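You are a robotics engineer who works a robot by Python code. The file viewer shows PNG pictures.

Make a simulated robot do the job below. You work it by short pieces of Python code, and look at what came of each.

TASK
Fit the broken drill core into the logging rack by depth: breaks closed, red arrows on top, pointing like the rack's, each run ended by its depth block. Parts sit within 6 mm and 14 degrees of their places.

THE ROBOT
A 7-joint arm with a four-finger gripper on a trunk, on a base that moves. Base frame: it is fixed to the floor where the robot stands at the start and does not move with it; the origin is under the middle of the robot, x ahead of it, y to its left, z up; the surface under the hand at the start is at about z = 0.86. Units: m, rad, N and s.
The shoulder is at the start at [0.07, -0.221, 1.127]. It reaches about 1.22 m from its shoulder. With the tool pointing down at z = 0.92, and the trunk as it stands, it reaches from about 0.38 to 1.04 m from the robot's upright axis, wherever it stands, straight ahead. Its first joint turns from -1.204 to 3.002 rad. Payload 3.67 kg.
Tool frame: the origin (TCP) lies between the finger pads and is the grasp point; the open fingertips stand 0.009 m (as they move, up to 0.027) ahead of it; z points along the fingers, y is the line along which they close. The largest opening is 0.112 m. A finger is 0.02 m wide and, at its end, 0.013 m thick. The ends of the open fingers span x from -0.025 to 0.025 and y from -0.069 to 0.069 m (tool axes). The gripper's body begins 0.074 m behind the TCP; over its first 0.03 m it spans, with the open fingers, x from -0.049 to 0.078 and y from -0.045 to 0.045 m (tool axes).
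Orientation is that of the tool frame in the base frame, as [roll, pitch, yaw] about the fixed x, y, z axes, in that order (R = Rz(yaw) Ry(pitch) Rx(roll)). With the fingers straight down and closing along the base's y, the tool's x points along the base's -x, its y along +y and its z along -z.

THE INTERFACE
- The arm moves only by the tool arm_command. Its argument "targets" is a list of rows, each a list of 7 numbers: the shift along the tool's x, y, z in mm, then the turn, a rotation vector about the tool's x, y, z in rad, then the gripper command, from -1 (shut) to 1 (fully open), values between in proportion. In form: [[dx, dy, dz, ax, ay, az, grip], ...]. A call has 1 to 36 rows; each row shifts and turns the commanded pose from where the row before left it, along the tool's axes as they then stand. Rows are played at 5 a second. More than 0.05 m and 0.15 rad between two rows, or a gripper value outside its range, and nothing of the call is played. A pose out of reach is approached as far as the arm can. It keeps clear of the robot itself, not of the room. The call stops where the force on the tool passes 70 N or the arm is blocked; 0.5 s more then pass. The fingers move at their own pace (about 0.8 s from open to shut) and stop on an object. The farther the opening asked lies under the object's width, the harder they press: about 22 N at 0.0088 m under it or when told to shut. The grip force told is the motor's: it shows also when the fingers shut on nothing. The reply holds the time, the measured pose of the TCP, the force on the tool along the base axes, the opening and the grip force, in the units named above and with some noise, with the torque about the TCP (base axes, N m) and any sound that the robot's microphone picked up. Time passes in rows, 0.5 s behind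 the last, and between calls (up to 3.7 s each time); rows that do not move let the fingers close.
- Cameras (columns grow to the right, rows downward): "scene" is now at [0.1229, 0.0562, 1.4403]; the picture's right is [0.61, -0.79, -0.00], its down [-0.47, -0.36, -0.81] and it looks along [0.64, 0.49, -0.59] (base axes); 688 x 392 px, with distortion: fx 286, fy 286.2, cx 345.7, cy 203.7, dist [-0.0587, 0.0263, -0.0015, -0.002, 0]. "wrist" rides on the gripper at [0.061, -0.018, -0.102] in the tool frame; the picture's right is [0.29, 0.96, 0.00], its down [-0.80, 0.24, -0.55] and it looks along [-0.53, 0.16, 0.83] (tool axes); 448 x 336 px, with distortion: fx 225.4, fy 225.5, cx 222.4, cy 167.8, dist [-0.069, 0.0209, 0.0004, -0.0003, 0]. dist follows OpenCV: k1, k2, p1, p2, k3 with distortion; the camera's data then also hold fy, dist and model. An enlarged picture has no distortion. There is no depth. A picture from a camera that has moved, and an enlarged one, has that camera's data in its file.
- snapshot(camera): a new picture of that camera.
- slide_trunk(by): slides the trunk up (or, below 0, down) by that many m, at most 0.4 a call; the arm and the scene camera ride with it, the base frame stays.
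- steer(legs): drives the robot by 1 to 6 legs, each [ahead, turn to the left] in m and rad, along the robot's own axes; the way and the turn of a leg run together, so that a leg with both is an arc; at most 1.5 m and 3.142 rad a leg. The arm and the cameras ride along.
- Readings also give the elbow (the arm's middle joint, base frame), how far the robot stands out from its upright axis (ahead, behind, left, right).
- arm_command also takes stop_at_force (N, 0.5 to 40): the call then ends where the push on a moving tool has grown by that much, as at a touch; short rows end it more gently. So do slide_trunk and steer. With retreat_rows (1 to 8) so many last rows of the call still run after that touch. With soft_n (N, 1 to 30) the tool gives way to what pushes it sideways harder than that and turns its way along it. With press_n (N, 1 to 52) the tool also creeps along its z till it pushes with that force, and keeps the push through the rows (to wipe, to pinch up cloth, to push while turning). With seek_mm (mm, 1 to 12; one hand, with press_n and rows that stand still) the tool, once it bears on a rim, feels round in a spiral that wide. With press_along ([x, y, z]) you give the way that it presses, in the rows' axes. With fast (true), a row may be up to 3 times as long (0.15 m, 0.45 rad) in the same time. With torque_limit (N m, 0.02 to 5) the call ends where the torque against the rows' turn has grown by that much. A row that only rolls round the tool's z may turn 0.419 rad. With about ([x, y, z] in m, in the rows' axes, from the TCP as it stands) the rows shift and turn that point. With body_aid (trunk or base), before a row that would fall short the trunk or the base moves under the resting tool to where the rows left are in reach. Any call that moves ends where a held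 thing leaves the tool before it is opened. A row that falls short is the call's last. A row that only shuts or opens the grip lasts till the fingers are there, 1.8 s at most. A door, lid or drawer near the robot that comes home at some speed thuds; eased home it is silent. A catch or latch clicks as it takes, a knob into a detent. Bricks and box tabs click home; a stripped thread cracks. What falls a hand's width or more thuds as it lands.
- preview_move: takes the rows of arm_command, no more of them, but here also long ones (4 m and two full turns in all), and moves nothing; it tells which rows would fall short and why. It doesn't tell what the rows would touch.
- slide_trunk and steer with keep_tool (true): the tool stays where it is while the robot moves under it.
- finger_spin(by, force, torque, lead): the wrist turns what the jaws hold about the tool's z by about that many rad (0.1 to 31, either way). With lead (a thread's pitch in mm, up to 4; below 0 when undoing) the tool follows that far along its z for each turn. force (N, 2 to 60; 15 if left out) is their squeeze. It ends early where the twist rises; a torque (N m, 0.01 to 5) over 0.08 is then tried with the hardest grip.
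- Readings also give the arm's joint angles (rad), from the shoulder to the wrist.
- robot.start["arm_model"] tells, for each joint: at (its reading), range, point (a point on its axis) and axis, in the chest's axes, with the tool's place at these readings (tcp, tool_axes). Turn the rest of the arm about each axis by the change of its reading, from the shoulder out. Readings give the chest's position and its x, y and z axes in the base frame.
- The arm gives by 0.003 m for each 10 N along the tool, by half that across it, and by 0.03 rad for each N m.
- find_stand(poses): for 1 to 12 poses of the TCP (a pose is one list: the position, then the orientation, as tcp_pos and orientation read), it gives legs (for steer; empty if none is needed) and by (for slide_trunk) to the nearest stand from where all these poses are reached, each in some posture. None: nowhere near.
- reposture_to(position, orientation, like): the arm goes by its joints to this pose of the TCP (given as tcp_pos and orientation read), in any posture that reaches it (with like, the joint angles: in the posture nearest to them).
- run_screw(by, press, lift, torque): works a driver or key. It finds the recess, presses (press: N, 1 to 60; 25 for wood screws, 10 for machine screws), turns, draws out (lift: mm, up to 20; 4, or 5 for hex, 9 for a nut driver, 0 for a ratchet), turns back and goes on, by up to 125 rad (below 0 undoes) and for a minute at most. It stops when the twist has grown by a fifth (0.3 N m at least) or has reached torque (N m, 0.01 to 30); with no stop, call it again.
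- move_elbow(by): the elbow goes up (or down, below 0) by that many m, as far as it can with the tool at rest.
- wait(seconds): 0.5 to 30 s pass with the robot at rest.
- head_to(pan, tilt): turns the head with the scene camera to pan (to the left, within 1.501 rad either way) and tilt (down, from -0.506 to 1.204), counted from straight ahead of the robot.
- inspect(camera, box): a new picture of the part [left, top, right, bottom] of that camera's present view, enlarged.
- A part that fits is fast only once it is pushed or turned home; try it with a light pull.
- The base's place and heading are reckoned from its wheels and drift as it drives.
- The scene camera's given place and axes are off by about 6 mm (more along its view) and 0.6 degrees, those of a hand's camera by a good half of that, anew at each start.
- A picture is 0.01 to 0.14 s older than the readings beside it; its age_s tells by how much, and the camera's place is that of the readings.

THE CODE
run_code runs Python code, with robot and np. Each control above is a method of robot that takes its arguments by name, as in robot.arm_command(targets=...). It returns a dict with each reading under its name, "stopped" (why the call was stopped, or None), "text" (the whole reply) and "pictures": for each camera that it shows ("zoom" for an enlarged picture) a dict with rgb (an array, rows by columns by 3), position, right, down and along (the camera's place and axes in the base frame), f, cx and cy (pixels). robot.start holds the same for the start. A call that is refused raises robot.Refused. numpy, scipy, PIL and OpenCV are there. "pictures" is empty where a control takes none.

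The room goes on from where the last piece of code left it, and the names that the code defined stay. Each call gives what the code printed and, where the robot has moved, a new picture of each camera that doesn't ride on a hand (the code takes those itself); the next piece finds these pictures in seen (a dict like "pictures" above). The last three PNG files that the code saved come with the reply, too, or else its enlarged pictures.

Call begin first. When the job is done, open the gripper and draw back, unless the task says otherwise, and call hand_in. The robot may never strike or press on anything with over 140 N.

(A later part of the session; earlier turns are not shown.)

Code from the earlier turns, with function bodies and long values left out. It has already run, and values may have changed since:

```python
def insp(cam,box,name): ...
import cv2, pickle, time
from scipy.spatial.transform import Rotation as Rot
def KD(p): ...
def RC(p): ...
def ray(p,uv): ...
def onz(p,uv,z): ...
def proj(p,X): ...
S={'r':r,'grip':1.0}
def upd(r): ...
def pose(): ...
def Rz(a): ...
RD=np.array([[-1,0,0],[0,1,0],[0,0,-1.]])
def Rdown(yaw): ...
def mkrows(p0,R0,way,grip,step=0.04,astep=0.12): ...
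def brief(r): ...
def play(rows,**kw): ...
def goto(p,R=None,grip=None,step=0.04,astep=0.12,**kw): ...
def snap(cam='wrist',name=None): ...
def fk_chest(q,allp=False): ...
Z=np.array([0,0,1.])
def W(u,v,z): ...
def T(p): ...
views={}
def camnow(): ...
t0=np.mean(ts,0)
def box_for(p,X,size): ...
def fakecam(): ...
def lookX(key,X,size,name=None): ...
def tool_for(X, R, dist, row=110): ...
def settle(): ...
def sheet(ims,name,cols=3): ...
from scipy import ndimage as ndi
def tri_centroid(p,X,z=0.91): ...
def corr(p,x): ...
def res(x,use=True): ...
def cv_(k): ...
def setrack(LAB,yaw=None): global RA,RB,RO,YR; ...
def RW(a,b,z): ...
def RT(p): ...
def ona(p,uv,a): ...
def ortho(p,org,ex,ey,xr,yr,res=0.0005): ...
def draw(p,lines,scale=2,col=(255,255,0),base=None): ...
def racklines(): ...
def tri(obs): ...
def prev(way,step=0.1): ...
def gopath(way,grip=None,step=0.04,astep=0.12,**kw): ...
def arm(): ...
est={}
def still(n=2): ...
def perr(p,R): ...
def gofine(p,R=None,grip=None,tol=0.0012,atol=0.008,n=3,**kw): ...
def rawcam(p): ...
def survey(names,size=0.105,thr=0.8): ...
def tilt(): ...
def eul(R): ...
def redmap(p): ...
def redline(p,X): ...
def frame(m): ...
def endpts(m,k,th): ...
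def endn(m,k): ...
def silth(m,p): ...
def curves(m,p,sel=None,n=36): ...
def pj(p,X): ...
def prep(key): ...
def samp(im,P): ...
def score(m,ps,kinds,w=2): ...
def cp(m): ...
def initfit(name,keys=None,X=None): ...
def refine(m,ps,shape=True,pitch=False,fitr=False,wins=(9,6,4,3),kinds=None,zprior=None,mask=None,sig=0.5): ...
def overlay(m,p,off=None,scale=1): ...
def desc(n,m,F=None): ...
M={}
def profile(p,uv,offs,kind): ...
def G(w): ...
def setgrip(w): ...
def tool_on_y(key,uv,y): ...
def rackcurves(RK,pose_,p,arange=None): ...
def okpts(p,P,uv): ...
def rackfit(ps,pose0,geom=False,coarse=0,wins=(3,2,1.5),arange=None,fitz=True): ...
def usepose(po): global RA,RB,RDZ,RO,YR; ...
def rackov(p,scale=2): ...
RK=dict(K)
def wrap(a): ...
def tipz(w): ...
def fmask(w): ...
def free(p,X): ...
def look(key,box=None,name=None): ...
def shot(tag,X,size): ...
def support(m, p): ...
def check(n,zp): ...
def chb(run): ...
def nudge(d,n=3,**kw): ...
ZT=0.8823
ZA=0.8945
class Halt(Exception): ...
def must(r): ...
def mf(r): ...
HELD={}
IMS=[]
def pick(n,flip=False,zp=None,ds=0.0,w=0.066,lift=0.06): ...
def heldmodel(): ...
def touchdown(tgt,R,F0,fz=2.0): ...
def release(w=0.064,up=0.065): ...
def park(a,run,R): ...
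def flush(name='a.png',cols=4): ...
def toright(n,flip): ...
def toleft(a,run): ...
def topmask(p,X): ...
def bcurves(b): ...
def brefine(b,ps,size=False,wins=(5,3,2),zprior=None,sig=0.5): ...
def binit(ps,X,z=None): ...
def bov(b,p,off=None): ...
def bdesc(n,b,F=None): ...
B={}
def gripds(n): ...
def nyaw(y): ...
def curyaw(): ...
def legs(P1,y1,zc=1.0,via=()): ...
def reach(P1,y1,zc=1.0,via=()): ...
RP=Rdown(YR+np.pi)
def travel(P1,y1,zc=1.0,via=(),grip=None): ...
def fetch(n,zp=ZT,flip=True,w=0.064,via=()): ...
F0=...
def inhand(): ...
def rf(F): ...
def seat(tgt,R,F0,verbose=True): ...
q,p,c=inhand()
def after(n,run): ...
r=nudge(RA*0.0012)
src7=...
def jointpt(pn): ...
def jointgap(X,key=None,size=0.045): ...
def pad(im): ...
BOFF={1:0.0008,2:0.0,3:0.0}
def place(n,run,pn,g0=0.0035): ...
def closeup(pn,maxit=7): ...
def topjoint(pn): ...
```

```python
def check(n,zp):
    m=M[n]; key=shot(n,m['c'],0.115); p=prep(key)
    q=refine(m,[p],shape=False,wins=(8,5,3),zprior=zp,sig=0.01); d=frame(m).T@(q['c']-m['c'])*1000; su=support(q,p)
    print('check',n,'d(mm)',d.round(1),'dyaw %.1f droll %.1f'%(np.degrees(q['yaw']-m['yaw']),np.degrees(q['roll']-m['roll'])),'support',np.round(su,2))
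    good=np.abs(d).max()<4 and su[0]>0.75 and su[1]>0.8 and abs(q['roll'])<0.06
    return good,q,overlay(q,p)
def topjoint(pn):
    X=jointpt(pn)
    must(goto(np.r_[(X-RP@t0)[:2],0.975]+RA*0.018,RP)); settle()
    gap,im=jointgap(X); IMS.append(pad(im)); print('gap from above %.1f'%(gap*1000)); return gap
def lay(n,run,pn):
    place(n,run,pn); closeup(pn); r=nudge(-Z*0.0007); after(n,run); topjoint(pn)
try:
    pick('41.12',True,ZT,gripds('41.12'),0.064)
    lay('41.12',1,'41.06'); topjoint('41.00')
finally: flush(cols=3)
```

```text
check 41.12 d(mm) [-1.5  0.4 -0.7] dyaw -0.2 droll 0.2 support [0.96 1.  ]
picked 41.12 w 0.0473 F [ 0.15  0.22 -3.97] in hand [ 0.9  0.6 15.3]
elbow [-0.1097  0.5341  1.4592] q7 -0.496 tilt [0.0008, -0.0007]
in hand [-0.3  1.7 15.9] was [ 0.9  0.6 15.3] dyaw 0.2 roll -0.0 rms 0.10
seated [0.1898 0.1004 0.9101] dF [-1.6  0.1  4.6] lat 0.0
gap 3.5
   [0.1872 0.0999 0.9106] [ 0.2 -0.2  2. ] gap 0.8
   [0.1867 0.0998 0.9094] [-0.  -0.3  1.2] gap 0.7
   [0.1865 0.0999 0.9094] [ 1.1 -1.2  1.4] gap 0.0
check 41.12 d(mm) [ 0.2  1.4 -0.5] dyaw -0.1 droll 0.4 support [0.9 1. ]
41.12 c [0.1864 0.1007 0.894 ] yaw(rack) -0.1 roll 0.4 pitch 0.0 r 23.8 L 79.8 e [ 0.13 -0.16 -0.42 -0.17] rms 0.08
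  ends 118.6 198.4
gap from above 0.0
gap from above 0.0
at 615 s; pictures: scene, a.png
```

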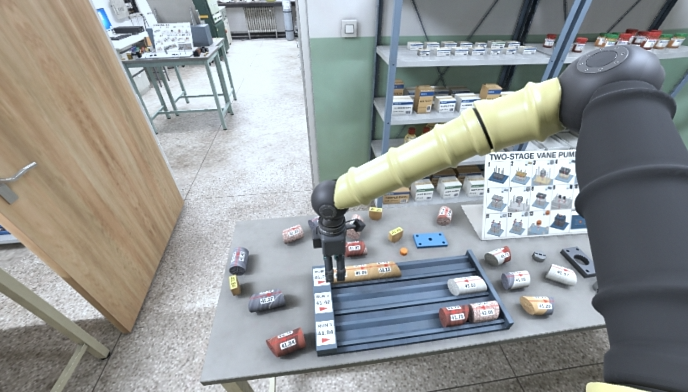

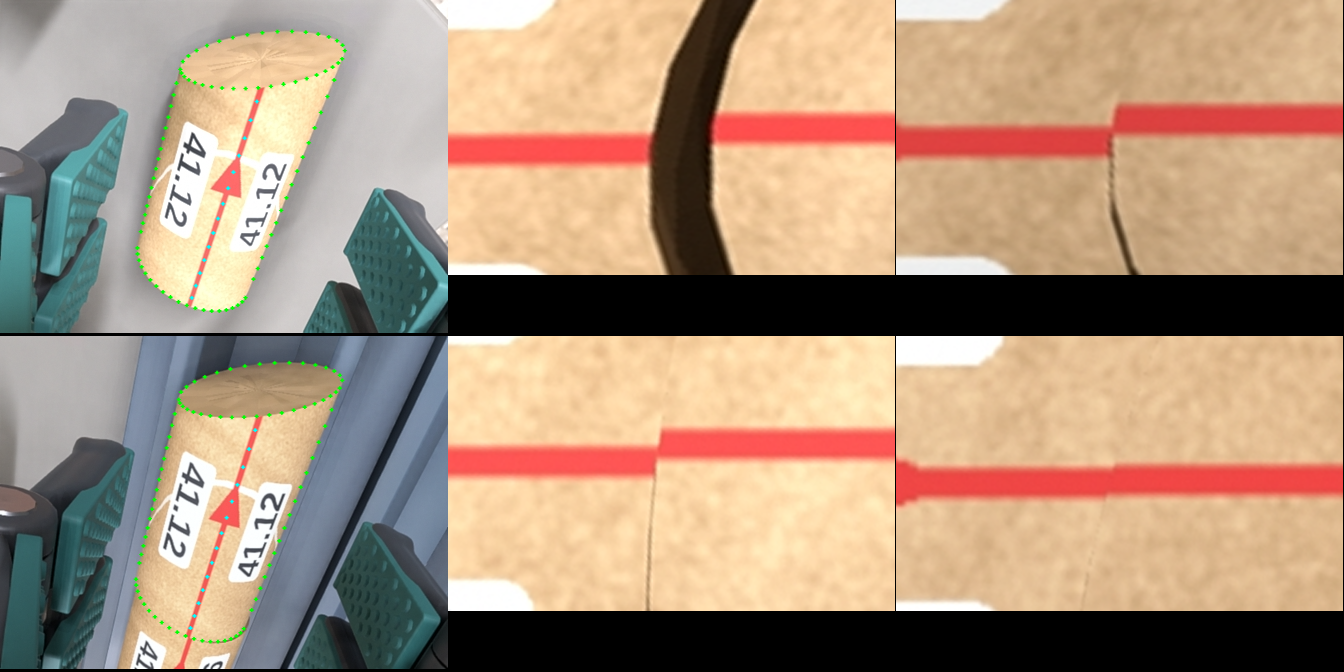

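```python
BOFF[1]=0.0003
try:
    fetch('41.20'); lay('41.20',1,'41.12')
finally: flush(cols=3)
```

```text
elbow [0.0886 0.1396 1.2877] q7 -1.011 tilt [0.0007, -0.0014]
check 41.20 d(mm) [-0.  -0.   1.2] dyaw -0.0 droll -0.6 support [1. 1.]
picked 41.20 w 0.0471 F [-0.04 -0.07 -2.64] in hand [-3.9 -0.8 15.5]
elbow [-0.0731  0.4942  1.4793] q7 -0.632 tilt [0.0005, -0.0008]
in hand [-3.7  1.2 13.9] was [-3.9 -0.8 15.5] dyaw 0.1 roll 0.6 rms 0.20
seated [0.2678 0.1004 0.9094] dF [-1.5 -0.4  4.2] lat -1.0
gap 1.3
   [0.2676 0.1003 0.9094] [ 1.1 -0.7  4.1] gap 1.2
   [0.2654 0.0981 0.9084] [ 1.9 -0.9  4.3] gap 0.0
check 41.20 d(mm) [ 0.5  0.8 -0.6] dyaw 0.5 droll 0.3 support [0.99 1.  ]
41.20 c [0.262  0.0998 0.8939] yaw(rack) 0.5 roll 0.3 pitch 0.0 r 23.8 L 69.1 e [-0.41 -0.22  0.44 -0.19] rms 0.16
  ends 199.6 268.7
gap from above 0.4
at 660 s; pictures: scene, a.png
```

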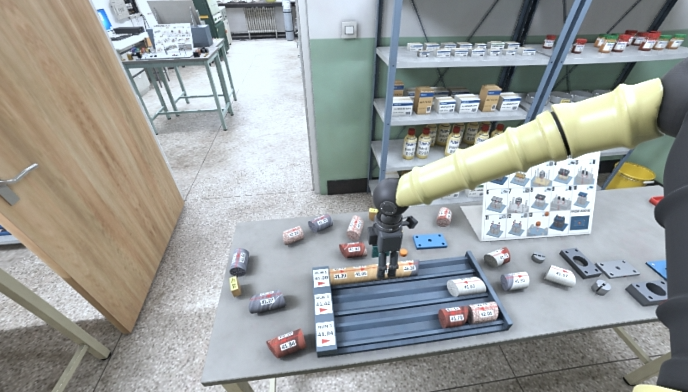

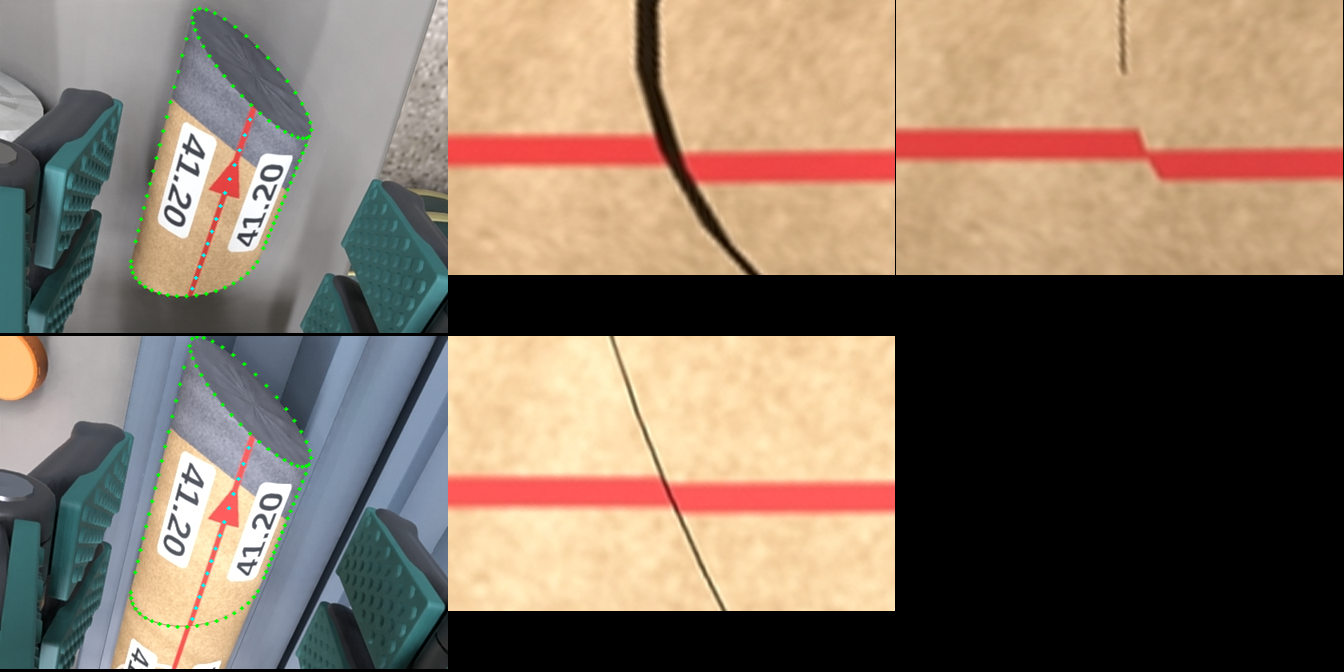

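```python
try:
    fetch('41.27'); lay('41.27',1,'41.20')
    fetch('41.35'); lay('41.35',1,'41.27')
finally: flush(cols=5)
```

```text
elbow [-0.3938  0.6518  1.4787] q7 -0.229 tilt [0.0004, -0.0004]
check 41.27 d(mm) [ 0.6 -1.   0. ] dyaw 0.0 droll 0.1 support [1. 1.]
picked 41.27 w 0.047 F [-0.15  0.07 -3.46] in hand [-0.8 -0.4 15. ]
elbow [-0.033   0.4491  1.4706] q7 -0.757 tilt [0.0004, 0.0001]
in hand [ 0.5  1.3 16.5] was [-0.8 -0.4 15. ] dyaw 0.1 roll 0.2 rms 0.13
seated [0.3378 0.1    0.9101] dF [-1.2 -0.9  4.4] lat 0.0
gap 1.9
   [0.337  0.1005 0.9092] [ 0.4 -0.2  2.4] gap 0.6
   [0.337  0.1005 0.9092] [ 0.6 -0.3  2.1] gap 0.6
   [0.3364 0.0992 0.9104] [0.9 0.7 2.6] gap 0.0
check 41.27 d(mm) [-1.1 -0.9 -0.3] dyaw 0.2 droll 2.0 support [0.89 1.  ]
41.27 c [0.3358 0.0988 0.8942] yaw(rack) 0.2 roll 2.0 pitch 0.0 r 23.8 L 79.3 e [ 0.44 -0.2  -0.26  0.01] rms 0.23
  ends 268.2 347.5
gap from above 0.0
elbow [-0.3369  0.6689  1.3885] q7 -1.211 tilt [0.0003, -0.0009]
check 41.35 d(mm) [ 1.2 -2.1  1.3] dyaw -0.2 droll 0.1 support [0.94 1.  ]
picked 41.35 w 0.0473 F [-0.03 -0.23 -3.37] in hand [ 1.4  0.1 15.6]
elbow [0.0009 0.4082 1.4497] q7 -0.895 tilt [0.0005, -0.0005]
in hand [ 1.9  0.2 14.5] was [ 1.4  0.1 15.6] dyaw 0.2 roll -0.7 rms 0.13
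seated [0.4129 0.0996 0.9087] dF [ 2.1 -0.8  4.5] lat 0.0
gap 3.4
   [0.4105 0.0981 0.9104] [0.7 0.3 2.1] gap 0.9
   [0.4103 0.0982 0.9104] [ 1.1 -0.6  1.6] gap 0.7
   [0.4094 0.0996 0.909 ] [ 1.9 -0.4  1.9] gap 0.0
check 41.35 d(mm) [-0.2  0.4 -0.5] dyaw 0.4 droll 2.5 support [0.9 1. ]
41.35 c [0.4111 0.0999 0.894 ] yaw(rack) 0.4 roll 2.5 pitch 0.0 r 23.8 L 69.5 e [-0.25 -0.01  0.    0.  ] rms 0.16
  ends 348.5 418.0
gap from above 0.0
at 743 s; pictures: scene
```

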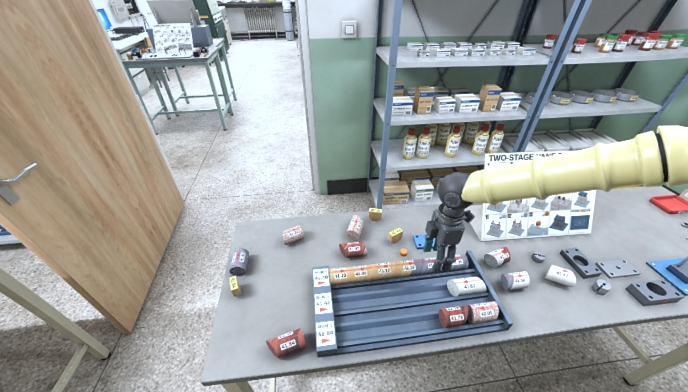

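View /workdir/runs/start0/a.png

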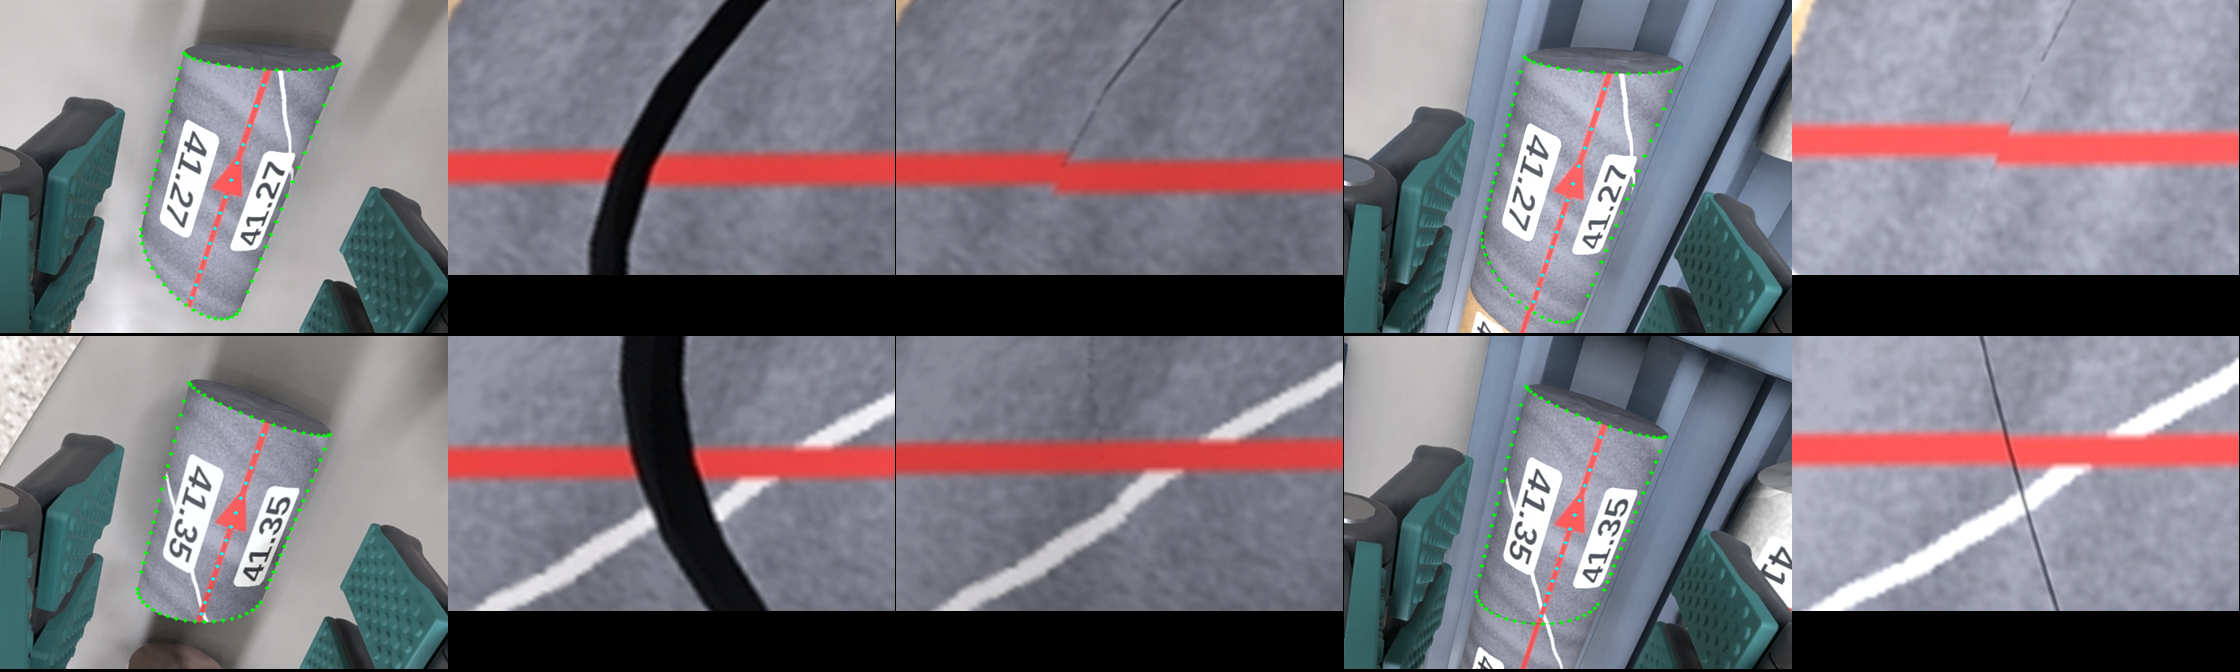

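```python
src8='''
ZB=0.904; BX=-0.016; BH=0.011
def bcheck(n,z,b=None):
    b=b or B[n]; p=prep(shot(n,b['c'],0.09)); q=brefine(b,[p],wins=(9,6,3,2),zprior=z,sig=0.01)
    d=Rz(b['yaw']).T@(q['c']-b['c'])*1000; print('bcheck',n,d.round(1),'dyaw %.1f sup %.2f rms %.2f'%(np.degrees(q['yaw']-b['yaw']),q['sup'],q['rms']))
    return (np.abs(d).max()<4 and q['sup']>0.7),q,bov(q,p)
def bfetch(n,w=0.064):
    b=B[n]; Rg=Rdown(b['yaw']); GP=b['c']*[1,1,0]+Z*(ZB+BH)-Rg[:,0]*BX
    travel(GP,b['yaw'],grip=G(w)); must(gofine(GP+Z*0.045,Rg,n=2))
    good,q,im=bcheck(n,ZB); IMS.append(im)
    if not good: raise Halt('block not as expected')
    c=(q['c']+b['c'])/2*[1,1,0]+Z*ZB; Rg=Rdown((q['yaw']+b['yaw'])/2); GP=c+Z*BH-Rg[:,0]*BX
    must(goto(GP,Rg,step=0.01,stop_at_force=5)); must(gofine(GP,Rg,n=2,tol=0.001))
    setgrip(0.042); r=still(1); setgrip(0.03); r=still(1); brief(r); tp,Rt=pose()
    if not 0.042<r['width']<0.050: raise Halt('odd width')
    HELD.clear(); HELD.update(n=n,c=Rt.T@(c-tp)); must(goto(tp+Z*0.05,Rg,step=0.012)); r=still(3); brief(r)
    binhand()
def bheld():
    tp,Rt=pose(); h=dict(B[HELD['n']]); h['c']=tp+Rt@HELD['c']; h['yaw']=np.arctan2(-Rt[1,0],-Rt[0,0]); return h
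def binhand():
    h=bheld(); p=prep(shot('bh',h['c'],0.09)); pf=dict(p); pf['w']=0.112
    q=brefine(h,[pf],wins=(10,6,3,2),zprior=h['c'][2],sig=0.01); tp,Rt=pose(); c=Rt.T@(q['c']-tp); IMS.append(bov(q,p))
    print('block in hand',(c*1000).round(1),'was',(HELD['c']*1000).round(1),'dyaw %.1f sup %.2f'%(np.degrees(q['yaw']-h['yaw']),q['sup'])); return q,c
'''
open('fit8.py','w').write(src8); exec(src8)
B['b41.84']['yaw']+=np.pi
for n in B: B[n]['W']=0.0464; B[n]['T']=0.0195
try:
    bfetch('b41.42')
    look('bh'); IMS.append(views['bh']['rgb'])
finally: flush(cols=3)
```

```text
elbow [-0.1425  0.5568  1.4714] q7 0.264 tilt [0.0003, -0.0003]
bcheck b41.42 [-0.2 -0.4 -0.1] dyaw 1.1 sup 0.96 rms 0.19
t 755.0 p [0.627, 0.7419, 0.9162] o [-3.137, 0.002, -2.244] F [-1.1, 0.9, 2.5] w 0.0474 gf 20.9 stop None
t 757.1 p [0.6286, 0.7435, 0.9656] o [3.139, -0.006, -2.247] F [-0.2, 0.5, -0.4] w 0.0474 gf 21.1 stop None
block in hand [-15.3   2.4  12.6] was [-16.6  -0.1  12.2] dyaw -3.5 sup 0.42
at 757 s; pictures: scene, a.png
```

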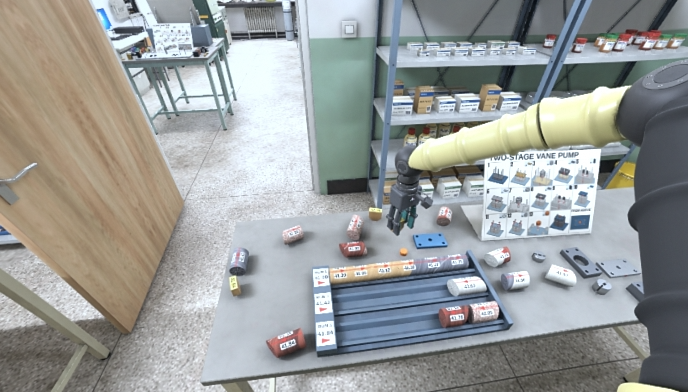

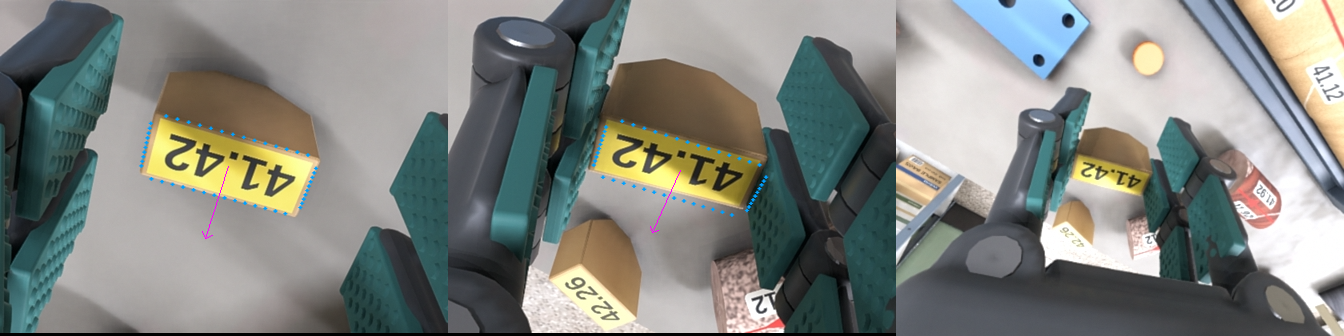

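```python
src9='''
def blabel(p,X,R=None):
    R=np.eye(3) if R is None else R
    im=ortho(p,X,R[:,0],R[:,1],(-0.035,0.035),(-0.035,0.035),0.0002).astype(int)
    m=(im[...,1]>0.85*im[...,0])&(im[...,1]-im[...,2]>38)&(im[...,0]>120)&(im[...,0]>0.9*im[...,1])
    m=ndi.binary_opening(ndi.binary_fill_holes(ndi.binary_closing(m,iterations=4)),iterations=3); lab,n=ndi.label(m)
    k=1+np.argmax(ndi.sum(m,lab,range(1,n+1))); ys,xs=np.nonzero(lab==k)
    P=np.c_[xs*0.2-35,35-ys*0.2].astype(np.float32); (cx,cy),(w,h),an=cv2.minAreaRect(P)
    if w>h: w,h=h,w; an+=90
    an=(an+90)%180-90
    return X+R[:,0]*cx/1000+R[:,1]*cy/1000,np.radians(an),(w,h)
def bwire(c,R):
    sec=[(-0.0238,0),(0.0238,0),(0.0238,-0.031),(0.0099,-0.045),(-0.0099,-0.045),(-0.0238,-0.031),(-0.0238,0)]
    L=[[c+R@np.array([s*0.0098,y,z]) for y,z in sec] for s in (-1,1)]
    return L+[[a,b] for a,b in zip(*L)]
def binhand():
    h=bheld(); p=prep(shot('bh',h['c'],0.09)); tp,Rt=pose(); Rb=Rt@RD.T
    c,an,sz=blabel(p,h['c'],Rb); ch=Rt.T@(c-tp)
    IMS.append(draw(p,bwire(c,Rb@Rz(an)),1,(0,200,255)))
    print('block in hand',(ch*1000).round(1),'was',(HELD['c']*1000).round(1),'dyaw %.1f'%np.degrees(an),'label',np.round(sz,1)); return ch,an
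def bcheck(n,z,b=None):
    b=b or B[n]; p=prep(shot(n,b['c'],0.09)); Rb=Rz(b['yaw']); c,an,sz=blabel(p,b['c']*[1,1,0]+Z*z,Rb)
    q=dict(b); q['c']=c; q['yaw']=b['yaw']+an; d=Rb.T@(c-b['c'])*1000
    print('bcheck',n,d.round(1),'dyaw %.1f'%np.degrees(an),'label',np.round(sz,1))
    return (np.abs(d).max()<4 and abs(an)<0.07 and 15<sz[0]<21 and 40<sz[1]<48),q,draw(p,bwire(c,Rz(q['yaw'])),1,(0,200,255))
'''
open('fit9.py','w').write(src9); exec(src9)
try:
    ch,an=binhand()
    aend=RT(M['41.35']['c'])[0]+M['41.35']['L']/2
    cc=RW(aend+0.0098+0.0025,chb(1)+0.0005,ZB+ZA-ZT); tgt=cc-RP@(ch*[1,0,1])
    travel(tgt,YR+np.pi,zc=1.02); must(gofine(tgt+Z*0.06,RP)); r=still(4); F0=mf(r); print(F0)
    ch,an=binhand()
    k=shot('end',RW(0.458,chb(1),0.905),0.11); p=prep(k); im=overlay(M['41.35'],p); q=dict(p); q['rgb']=im
    IMS.append(draw(q,[[RW(RK['a1'],0.06,0.898),RW(RK['a1'],0.14,0.898)],[RW(RK['af'],0.06,0.898),RW(RK['af'],0.14,0.898)]],1))
finally: flush(cols=3)
```

```text
block in hand [-13.6   0.7  12.2] was [-16.6  -0.1  12.2] dyaw 0.0 label [17.6 43.2]
elbow [0.0195 0.3691 1.441 ] q7 -1.025 tilt [0.0004, -0.0007]
[ 0.29 -0.12 -0.47]
block in hand [-16.2   0.7  12.2] was [-16.6  -0.1  12.2] dyaw 0.0 label [19.6 44. ]
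at 765 s; pictures: scene, a.png
```

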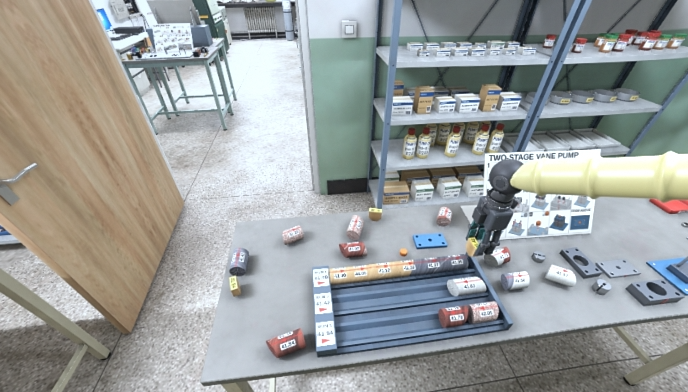

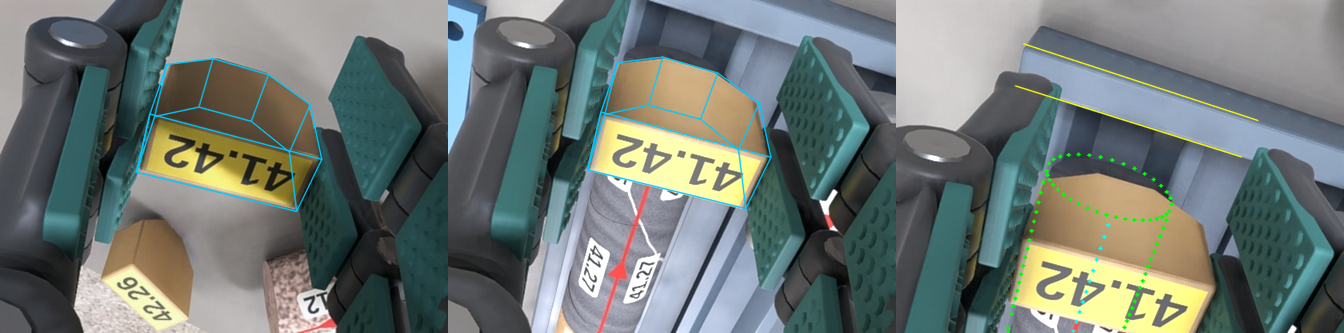

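```python
raw=[p for k,p in views.items() if 'tcp' in p and p.get('dist') is not None and np.any(p['dist']) and (k.startswith('LL') or k.startswith('LM'))]
ts=np.array([p['Rt'].T@(p['position']-p['tcp']) for p in raw]); print(len(raw),ts.mean(0),ts.std(0),t0)
T0=ts.mean(0); MM=Rot.from_matrix([p['Rt'].T@RC(p) for p in raw]).mean().as_matrix()
def toolof(key):
    p=views[key]; Rt=RC(p)@MM.T; return p['position']-Rt@T0,Rt
def binhand():
    h=bheld(); key=shot('bh',h['c'],0.09); p=prep(key); tp,Rt=toolof(key); Rb=Rt@RD.T
    c,an,sz=blabel(p,tp+Rt@HELD['c'],Rb); ch=Rt.T@(c-tp)
    IMS.append(draw(p,bwire(c,Rb@Rz(an)),1,(0,200,255)))
    print('block in hand',(ch*1000).round(1),'was',(HELD['c']*1000).round(1),'dyaw %.1f'%np.degrees(an),'label',np.round(sz,1),'cam-tcp',((tp-pose()[0])*1000).round(1)); return ch,an
try:
    r=still(1); ch,an=binhand(); HELD['c']=ch
    tgt=cc-RP@(ch*[1,0,1]); print(RT(tgt))
    must(gofine(tgt+Z*0.052,RP,tol=0.0008)); print(RT(pose()[0])); 
    r=goto(tgt+Z*0.025,RP,step=0.003,stop_at_force=3); r=still(3); print(RT(pose()[0]),rf(mf(r)-F0).round(1))
    IMS.append(views[shot('end',RW(0.458,chb(1),0.915),0.11)]['rgb'])
finally: flush(cols=3)
```

```text
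25 [ 0.0617 -0.0183 -0.102 ] [0.0008 0.001  0.0008] [ 0.0608 -0.0181 -0.1012]
block in hand [-15.1   0.7  12.2] was [-16.6  -0.1  12.2] dyaw 0.0 label [19.  43.6] cam-tcp [-0.3  0.8  0.5]
[0.4733 0.0996 0.9284]
[0.4734 0.0994 0.9807]
[0.4722 0.0993 0.9522] [-0.3 -0.4  0.5]
at 773 s; pictures: scene, a.png
```

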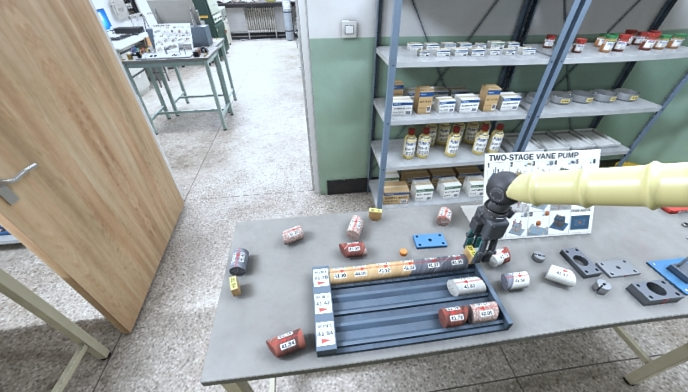

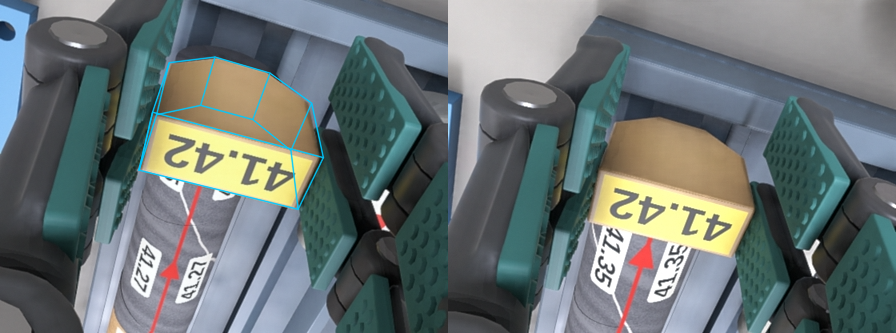

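```python
def bfinish(n,run,pn,tgt,F0):
    d=seat(tgt,RP,F0,verbose=False); r=nudge(Z*0.0007)
    X=jointpt(pn)
    for i in range(6):
        d=rf(mf(r)-F0); ab=RT(pose()[0]+pose()[1]@HELD['c'])[0]; g=ab-0.0098-RT(X)[0]; print('  ',RT(pose()[0]),d.round(1),'gap est %.1f'%(g*1000))
        if g<0.0009 or d[0]>2.0: break
        r=nudge(-RA*0.0007)
    r=nudge(-Z*0.0005); IMS.append(views[shot('end',X,0.09)]['rgb'])
    h=bheld(); release(0.060,0.05); settle()
    must(goto(np.r_[(h['c']-RP@t0)[:2],0.985]+RA*0.03,RP)); settle()
    B[n]=h; good,q,im=bcheck(n,ZB+ZA-ZT); IMS.append(im); B[n]=q
    print(n,RT(q['c']),'centre from head %.1f'%((RT(q['c'])[0]-RK['a0'])*1000),'yaw %.1f'%np.degrees(wrap(q['yaw']-YR)))
try:
    bfinish('b41.42',1,'41.35',tgt,F0)
finally: flush(cols=3)
```

```text
seated [0.4748 0.1    0.9295] dF [ 0.5 -0.9  4.3] lat 0.0
   [0.4747 0.1001 0.9295] [ 0.7 -0.4  4.2] gap est 3.8
   [0.4748 0.0982 0.9277] [-0.1 -0.1  1.8] gap est 3.9
   [0.4747 0.0983 0.9278] [ 0.4 -0.1  1.9] gap est 3.8
   [0.4728 0.0993 0.9284] [ 0.1 -0.2  1.8] gap est 1.9
   [0.4728 0.0993 0.9284] [-0.1 -0.1  1.8] gap est 1.9
   [0.4709 0.0983 0.9285] [ 1.2 -0.4  1.7] gap est -0.0
bcheck b41.42 [-0.4 -0.3  0. ] dyaw 0.0 label [19.6 45.8]
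b41.42 [0.456  0.0979 0.9162] centre from head 428.1 yaw -179.8
at 794 s; pictures: scene, a.png
```

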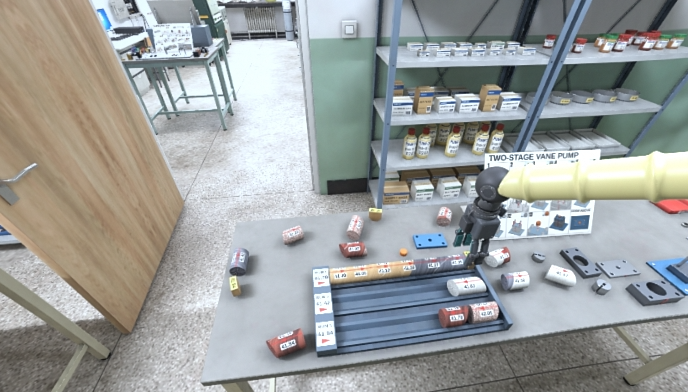

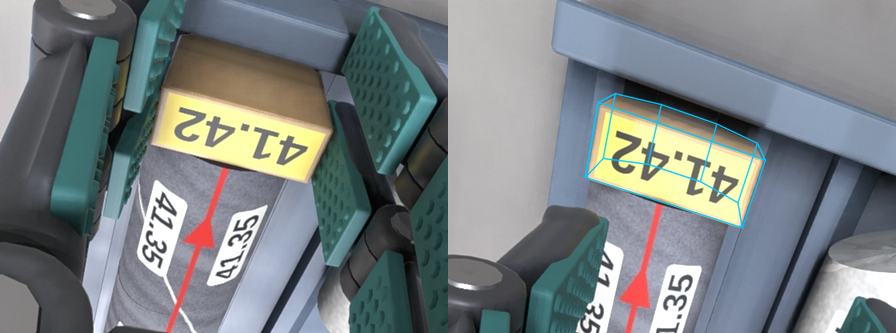

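```python
def inhand():
    n=HELD['n']; h=heldmodel(); key=shot(n,h['c'],0.105); p=prep(key); tp,Rt=toolof(key); h['c']=tp+Rt@HELD['c']
    q=refine(h,[p],shape=False,pitch=False,wins=(10,5,3),sig=0.01,zprior=h['c'][2],mask=lambda p,P,kind:(np.zeros(len(P),bool) if kind[0]=='b' else np.ones(len(P),bool)))
    c=Rt.T@(q['c']-tp); print('in hand',(c*1000).round(1),'was',(HELD['c']*1000).round(1),'dyaw %.1f roll %.1f rms %.2f'%(np.degrees(q['yaw']-h['yaw']),np.degrees(q['roll']),q['rms']))
    return q,p,c
def layfirst(n,run):
    place(n,run,None,g0=0.0045); F0=S['F0']
    for i in range(9):
        r=nudge(-RA*0.0008); d=rf(mf(r)-F0); g=RT(heldmodel()['c'])[0]-M[n]['L']/2-RK['a0']; print('  ',RT(pose()[0]),d.round(1),'head gap %.1f'%(g*1000))
        if d[0]>3.0 or g<0.0008: break
    r=nudge(-Z*0.0005); after(n,run)
try:
    fetch('41.42'); layfirst('41.42',2)
finally: flush(cols=3)
```

```text
elbow [-0.4849  0.6746  1.3773] q7 -1.936 tilt [0.0007, -0.0008]
check 41.42 d(mm) [-0.4 -1.8  0.5] dyaw -0.2 droll -0.3 support [0.94 1.  ]
picked 41.42 w 0.0475 F [ 0.15 -0.32 -3.46] in hand [-3.  -0.2 15.2]
elbow [-0.2162  0.5754  1.5338] q7 -0.197 tilt [0.0009, 0.0004]
in hand [-2.1  0.5 16.2] was [-3.  -0.2 15.2] dyaw -0.0 roll 0.2 rms 0.11
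seated [0.075  0.0162 0.9107] dF [1.4 0.  4.4] lat 0.0
   [0.0744 0.0159 0.9108] [ 0.6 -0.3  1.6] head gap 4.5
   [0.0724 0.0154 0.9096] [ 0.  -0.4  1.4] head gap 2.5
   [0.0722 0.0155 0.9101] [0.5 0.3 1.9] head gap 2.3
   [0.0698 0.0163 0.9107] [ 0.  -0.1  1.6] head gap -0.1
check 41.42 d(mm) [ 1.3 -1.2 -0.2] dyaw 0.5 droll 0.2 support [0.96 1.  ]
41.42 c [0.0686 0.0154 0.8943] yaw(rack) 0.5 roll 0.2 pitch 0.0 r 23.8 L 79.8 e [ 0.01 -0.01  0.12 -0.17] rms 0.11
  ends 0.8 80.6
at 835 s; pictures: scene, a.png
```

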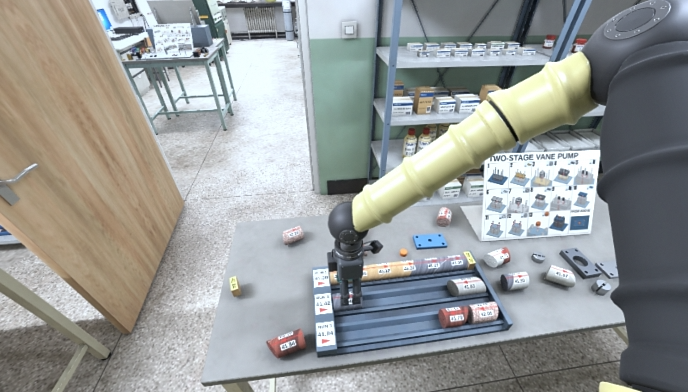

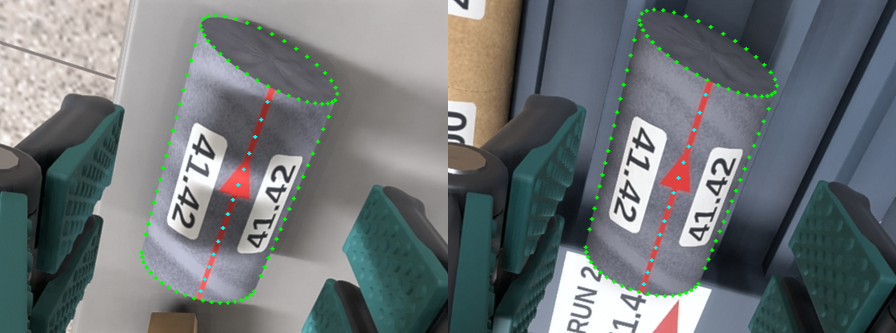

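```python
try:
    fetch('41.50'); lay('41.50',2,'41.42')
    fetch('41.57'); lay('41.57',2,'41.50')
finally: flush(cols=4)
```

```text
elbow [0.0542 0.2681 1.436 ] q7 -1.152 tilt [0.0003, -0.0004]
check 41.50 d(mm) [ 0.8 -1.5  0.5] dyaw 0.1 droll -0.4 support [0.99 1.  ]
picked 41.50 w 0.0472 F [ 0.04  0.09 -3.5 ] in hand [ 1.3 -0.5 15.2]
elbow [-0.1628  0.5409  1.528 ] q7 -0.305 tilt [0.0007, -0.0012]
in hand [ 2.6  0.4 15.3] was [ 1.3 -0.5 15.2] dyaw 0.4 roll 0.5 rms 0.16
seated [0.1447 0.0166 0.909 ] dF [-0.8  0.2  3.9] lat 0.0
gap 3.5
   [0.142  0.0166 0.9091] [ 0.3 -0.3  1.1] gap 1.1
   [0.1417 0.0167 0.9075] [ 0.9 -1.   1. ] gap 0.0
check 41.50 d(mm) [-2.3 -0.7 -0.1] dyaw 0.1 droll 0.0 support [0.93 1.  ]
41.50 c [0.1419 0.0163 0.8944] yaw(rack) 0.1 roll 0.0 pitch 0.0 r 23.8 L 69.8 e [ 0.12 -0.18  0.28 -0.08] rms 0.17
  ends 79.1 148.9
gap from above 0.4
elbow [0.0657 0.2494 1.4243] q7 -0.913 tilt [0.0023, -0.0058]
check 41.57 d(mm) [ 1.7 -0.7 -0.1] dyaw 0.0 droll 0.0 support [0.92 1.  ]
picked 41.57 w 0.047 F [-0.04 -0.45 -2.62] in hand [-3.9  0.4 13.9]
elbow [-0.1113  0.4969  1.5282] q7 -0.421 tilt [0.0006, -0.0005]
in hand [-3.7  0.4 14.3] was [-3.9  0.4 13.9] dyaw -0.0 roll -0.2 rms 0.22
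seated [0.2128 0.0167 0.9088] dF [-0.2  0.5  2.6] lat 0.0
gap 0.5
   [0.2133 0.0158 0.9083] [ 0.4 -0.3  0.5] gap 0.0
check 41.57 d(mm) [-1.6  0.1 -0.3] dyaw 0.2 droll 0.1 support [0.96 1.  ]
41.57 c [0.2077 0.0153 0.8942] yaw(rack) 0.2 roll 0.1 pitch 0.0 r 23.8 L 59.0 e [ 0.28 -0.1  -0.42  0.  ] rms 0.12
  ends 150.3 209.3
gap from above 0.5
at 920 s; pictures: scene, a.png
```

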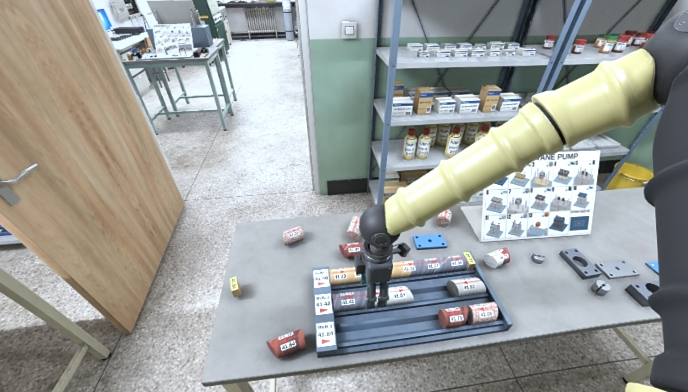

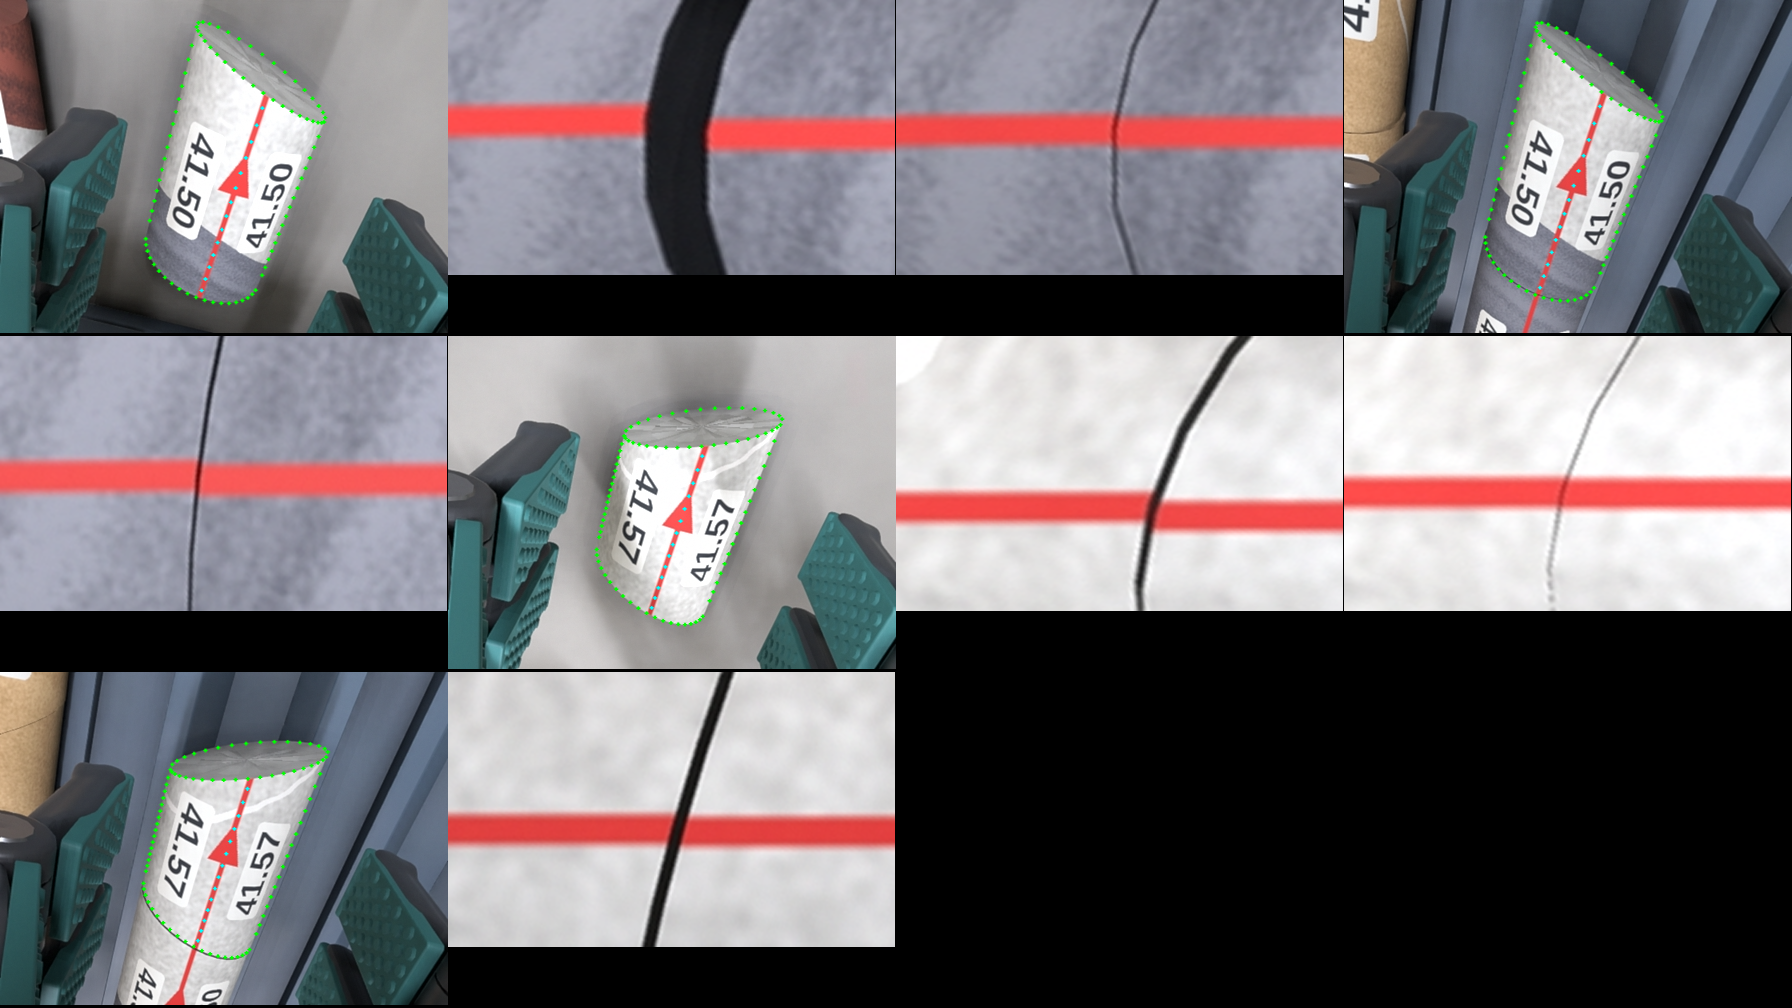

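```python
def lay(n,run,pn):
    place(n,run,pn,g0=0.0045); closeup(pn,maxit=9); r=nudge(-Z*0.0005); after(n,run); topjoint(pn)
exec(src7[src7.index('def closeup'):].replace('0.007:','0.009:'))
try:
    fetch('41.63',ZA,w=0.061); lay('41.63',2,'41.57')
    fetch('41.71',w=0.062); lay('41.71',2,'41.63')
finally: flush(cols=4)
```

```text
elbow [-0.0895  0.4178  1.596 ] q7 2.18 tilt [0.0003, -0.0002]
check 41.63 d(mm) [-0.6 -0.1  0.4] dyaw 0.1 droll 0.1 support [0.93 1.  ]
picked 41.63 w 0.0472 F [ 0.3  -0.15 -3.49] in hand [-1.1 -1.9 15.3]
elbow [-0.0602  0.4539  1.5194] q7 -0.546 tilt [0.0004, -0.0003]
in hand [-0.6  0.1 15. ] was [-1.1 -1.9 15.3] dyaw 0.1 roll -0.2 rms 0.18
seated [0.2819 0.0164 0.9098] dF [-0.4  1.1  3.5] lat 0.5
gap 2.1
   [0.2811 0.015  0.9089] [0.4 0.4 1.6] gap 0.8
   [0.2811 0.015  0.9089] [0.1 0.9 2. ] gap 0.8
   [0.2805 0.0149 0.9088] [0.6 1.2 1.6] gap 0.0
check 41.63 d(mm) [ 1.2 -2.2  0.1] dyaw 0.2 droll -0.7 support [0.68 0.93]
41.63 c [0.2815 0.0157 0.8946] yaw(rack) 0.2 roll -0.7 pitch 0.0 r 23.8 L 79.3 e [-0.42 -0.02 -0.26 -0.06] rms 0.23
  ends 213.9 293.3
gap from above 0.4
elbow [0.0236 0.3585 1.4465] q7 -1.485 tilt [0.0, -0.0001]
check 41.71 d(mm) [0.7 0.1 1. ] dyaw -0.0 droll 0.2 support [1. 1.]
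picked 41.71 w 0.0476 F [ 0.12 -0.28 -4.41] in hand [-0.6 -0.6 15.5]
elbow [-0.0134  0.3956  1.5003] q7 -0.703 tilt [0.001, -0.0011]
in hand [ 1.3  0.4 16.1] was [-0.6 -0.6 15.5] dyaw 0.1 roll -0.5 rms 0.10
seated [0.36   0.0155 0.9099] dF [ 0.1 -0.2  2. ] lat 0.0
gap 6.7
   [0.3556 0.0152 0.9113] [-0.2 -0.1  0.2] gap 4.4
   [0.3545 0.0149 0.9098] [-0.4  0.1 -0. ] gap 1.0
   [0.3524 0.0147 0.9102] [-0.2  0.1  0.3] gap 0.0
check 41.71 d(mm) [-1.7 -2.3 -1. ] dyaw 0.3 droll -0.1 support [0.99 1.  ]
41.71 c [0.353  0.0134 0.8935] yaw(rack) 0.3 roll -0.1 pitch 0.0 r 23.8 L 69.4 e [-0.25 -0.09  0.44 -0.23] rms 0.17
  ends 290.4 359.8
gap from above 0.4
at 1000 s; pictures: scene, a.png
```

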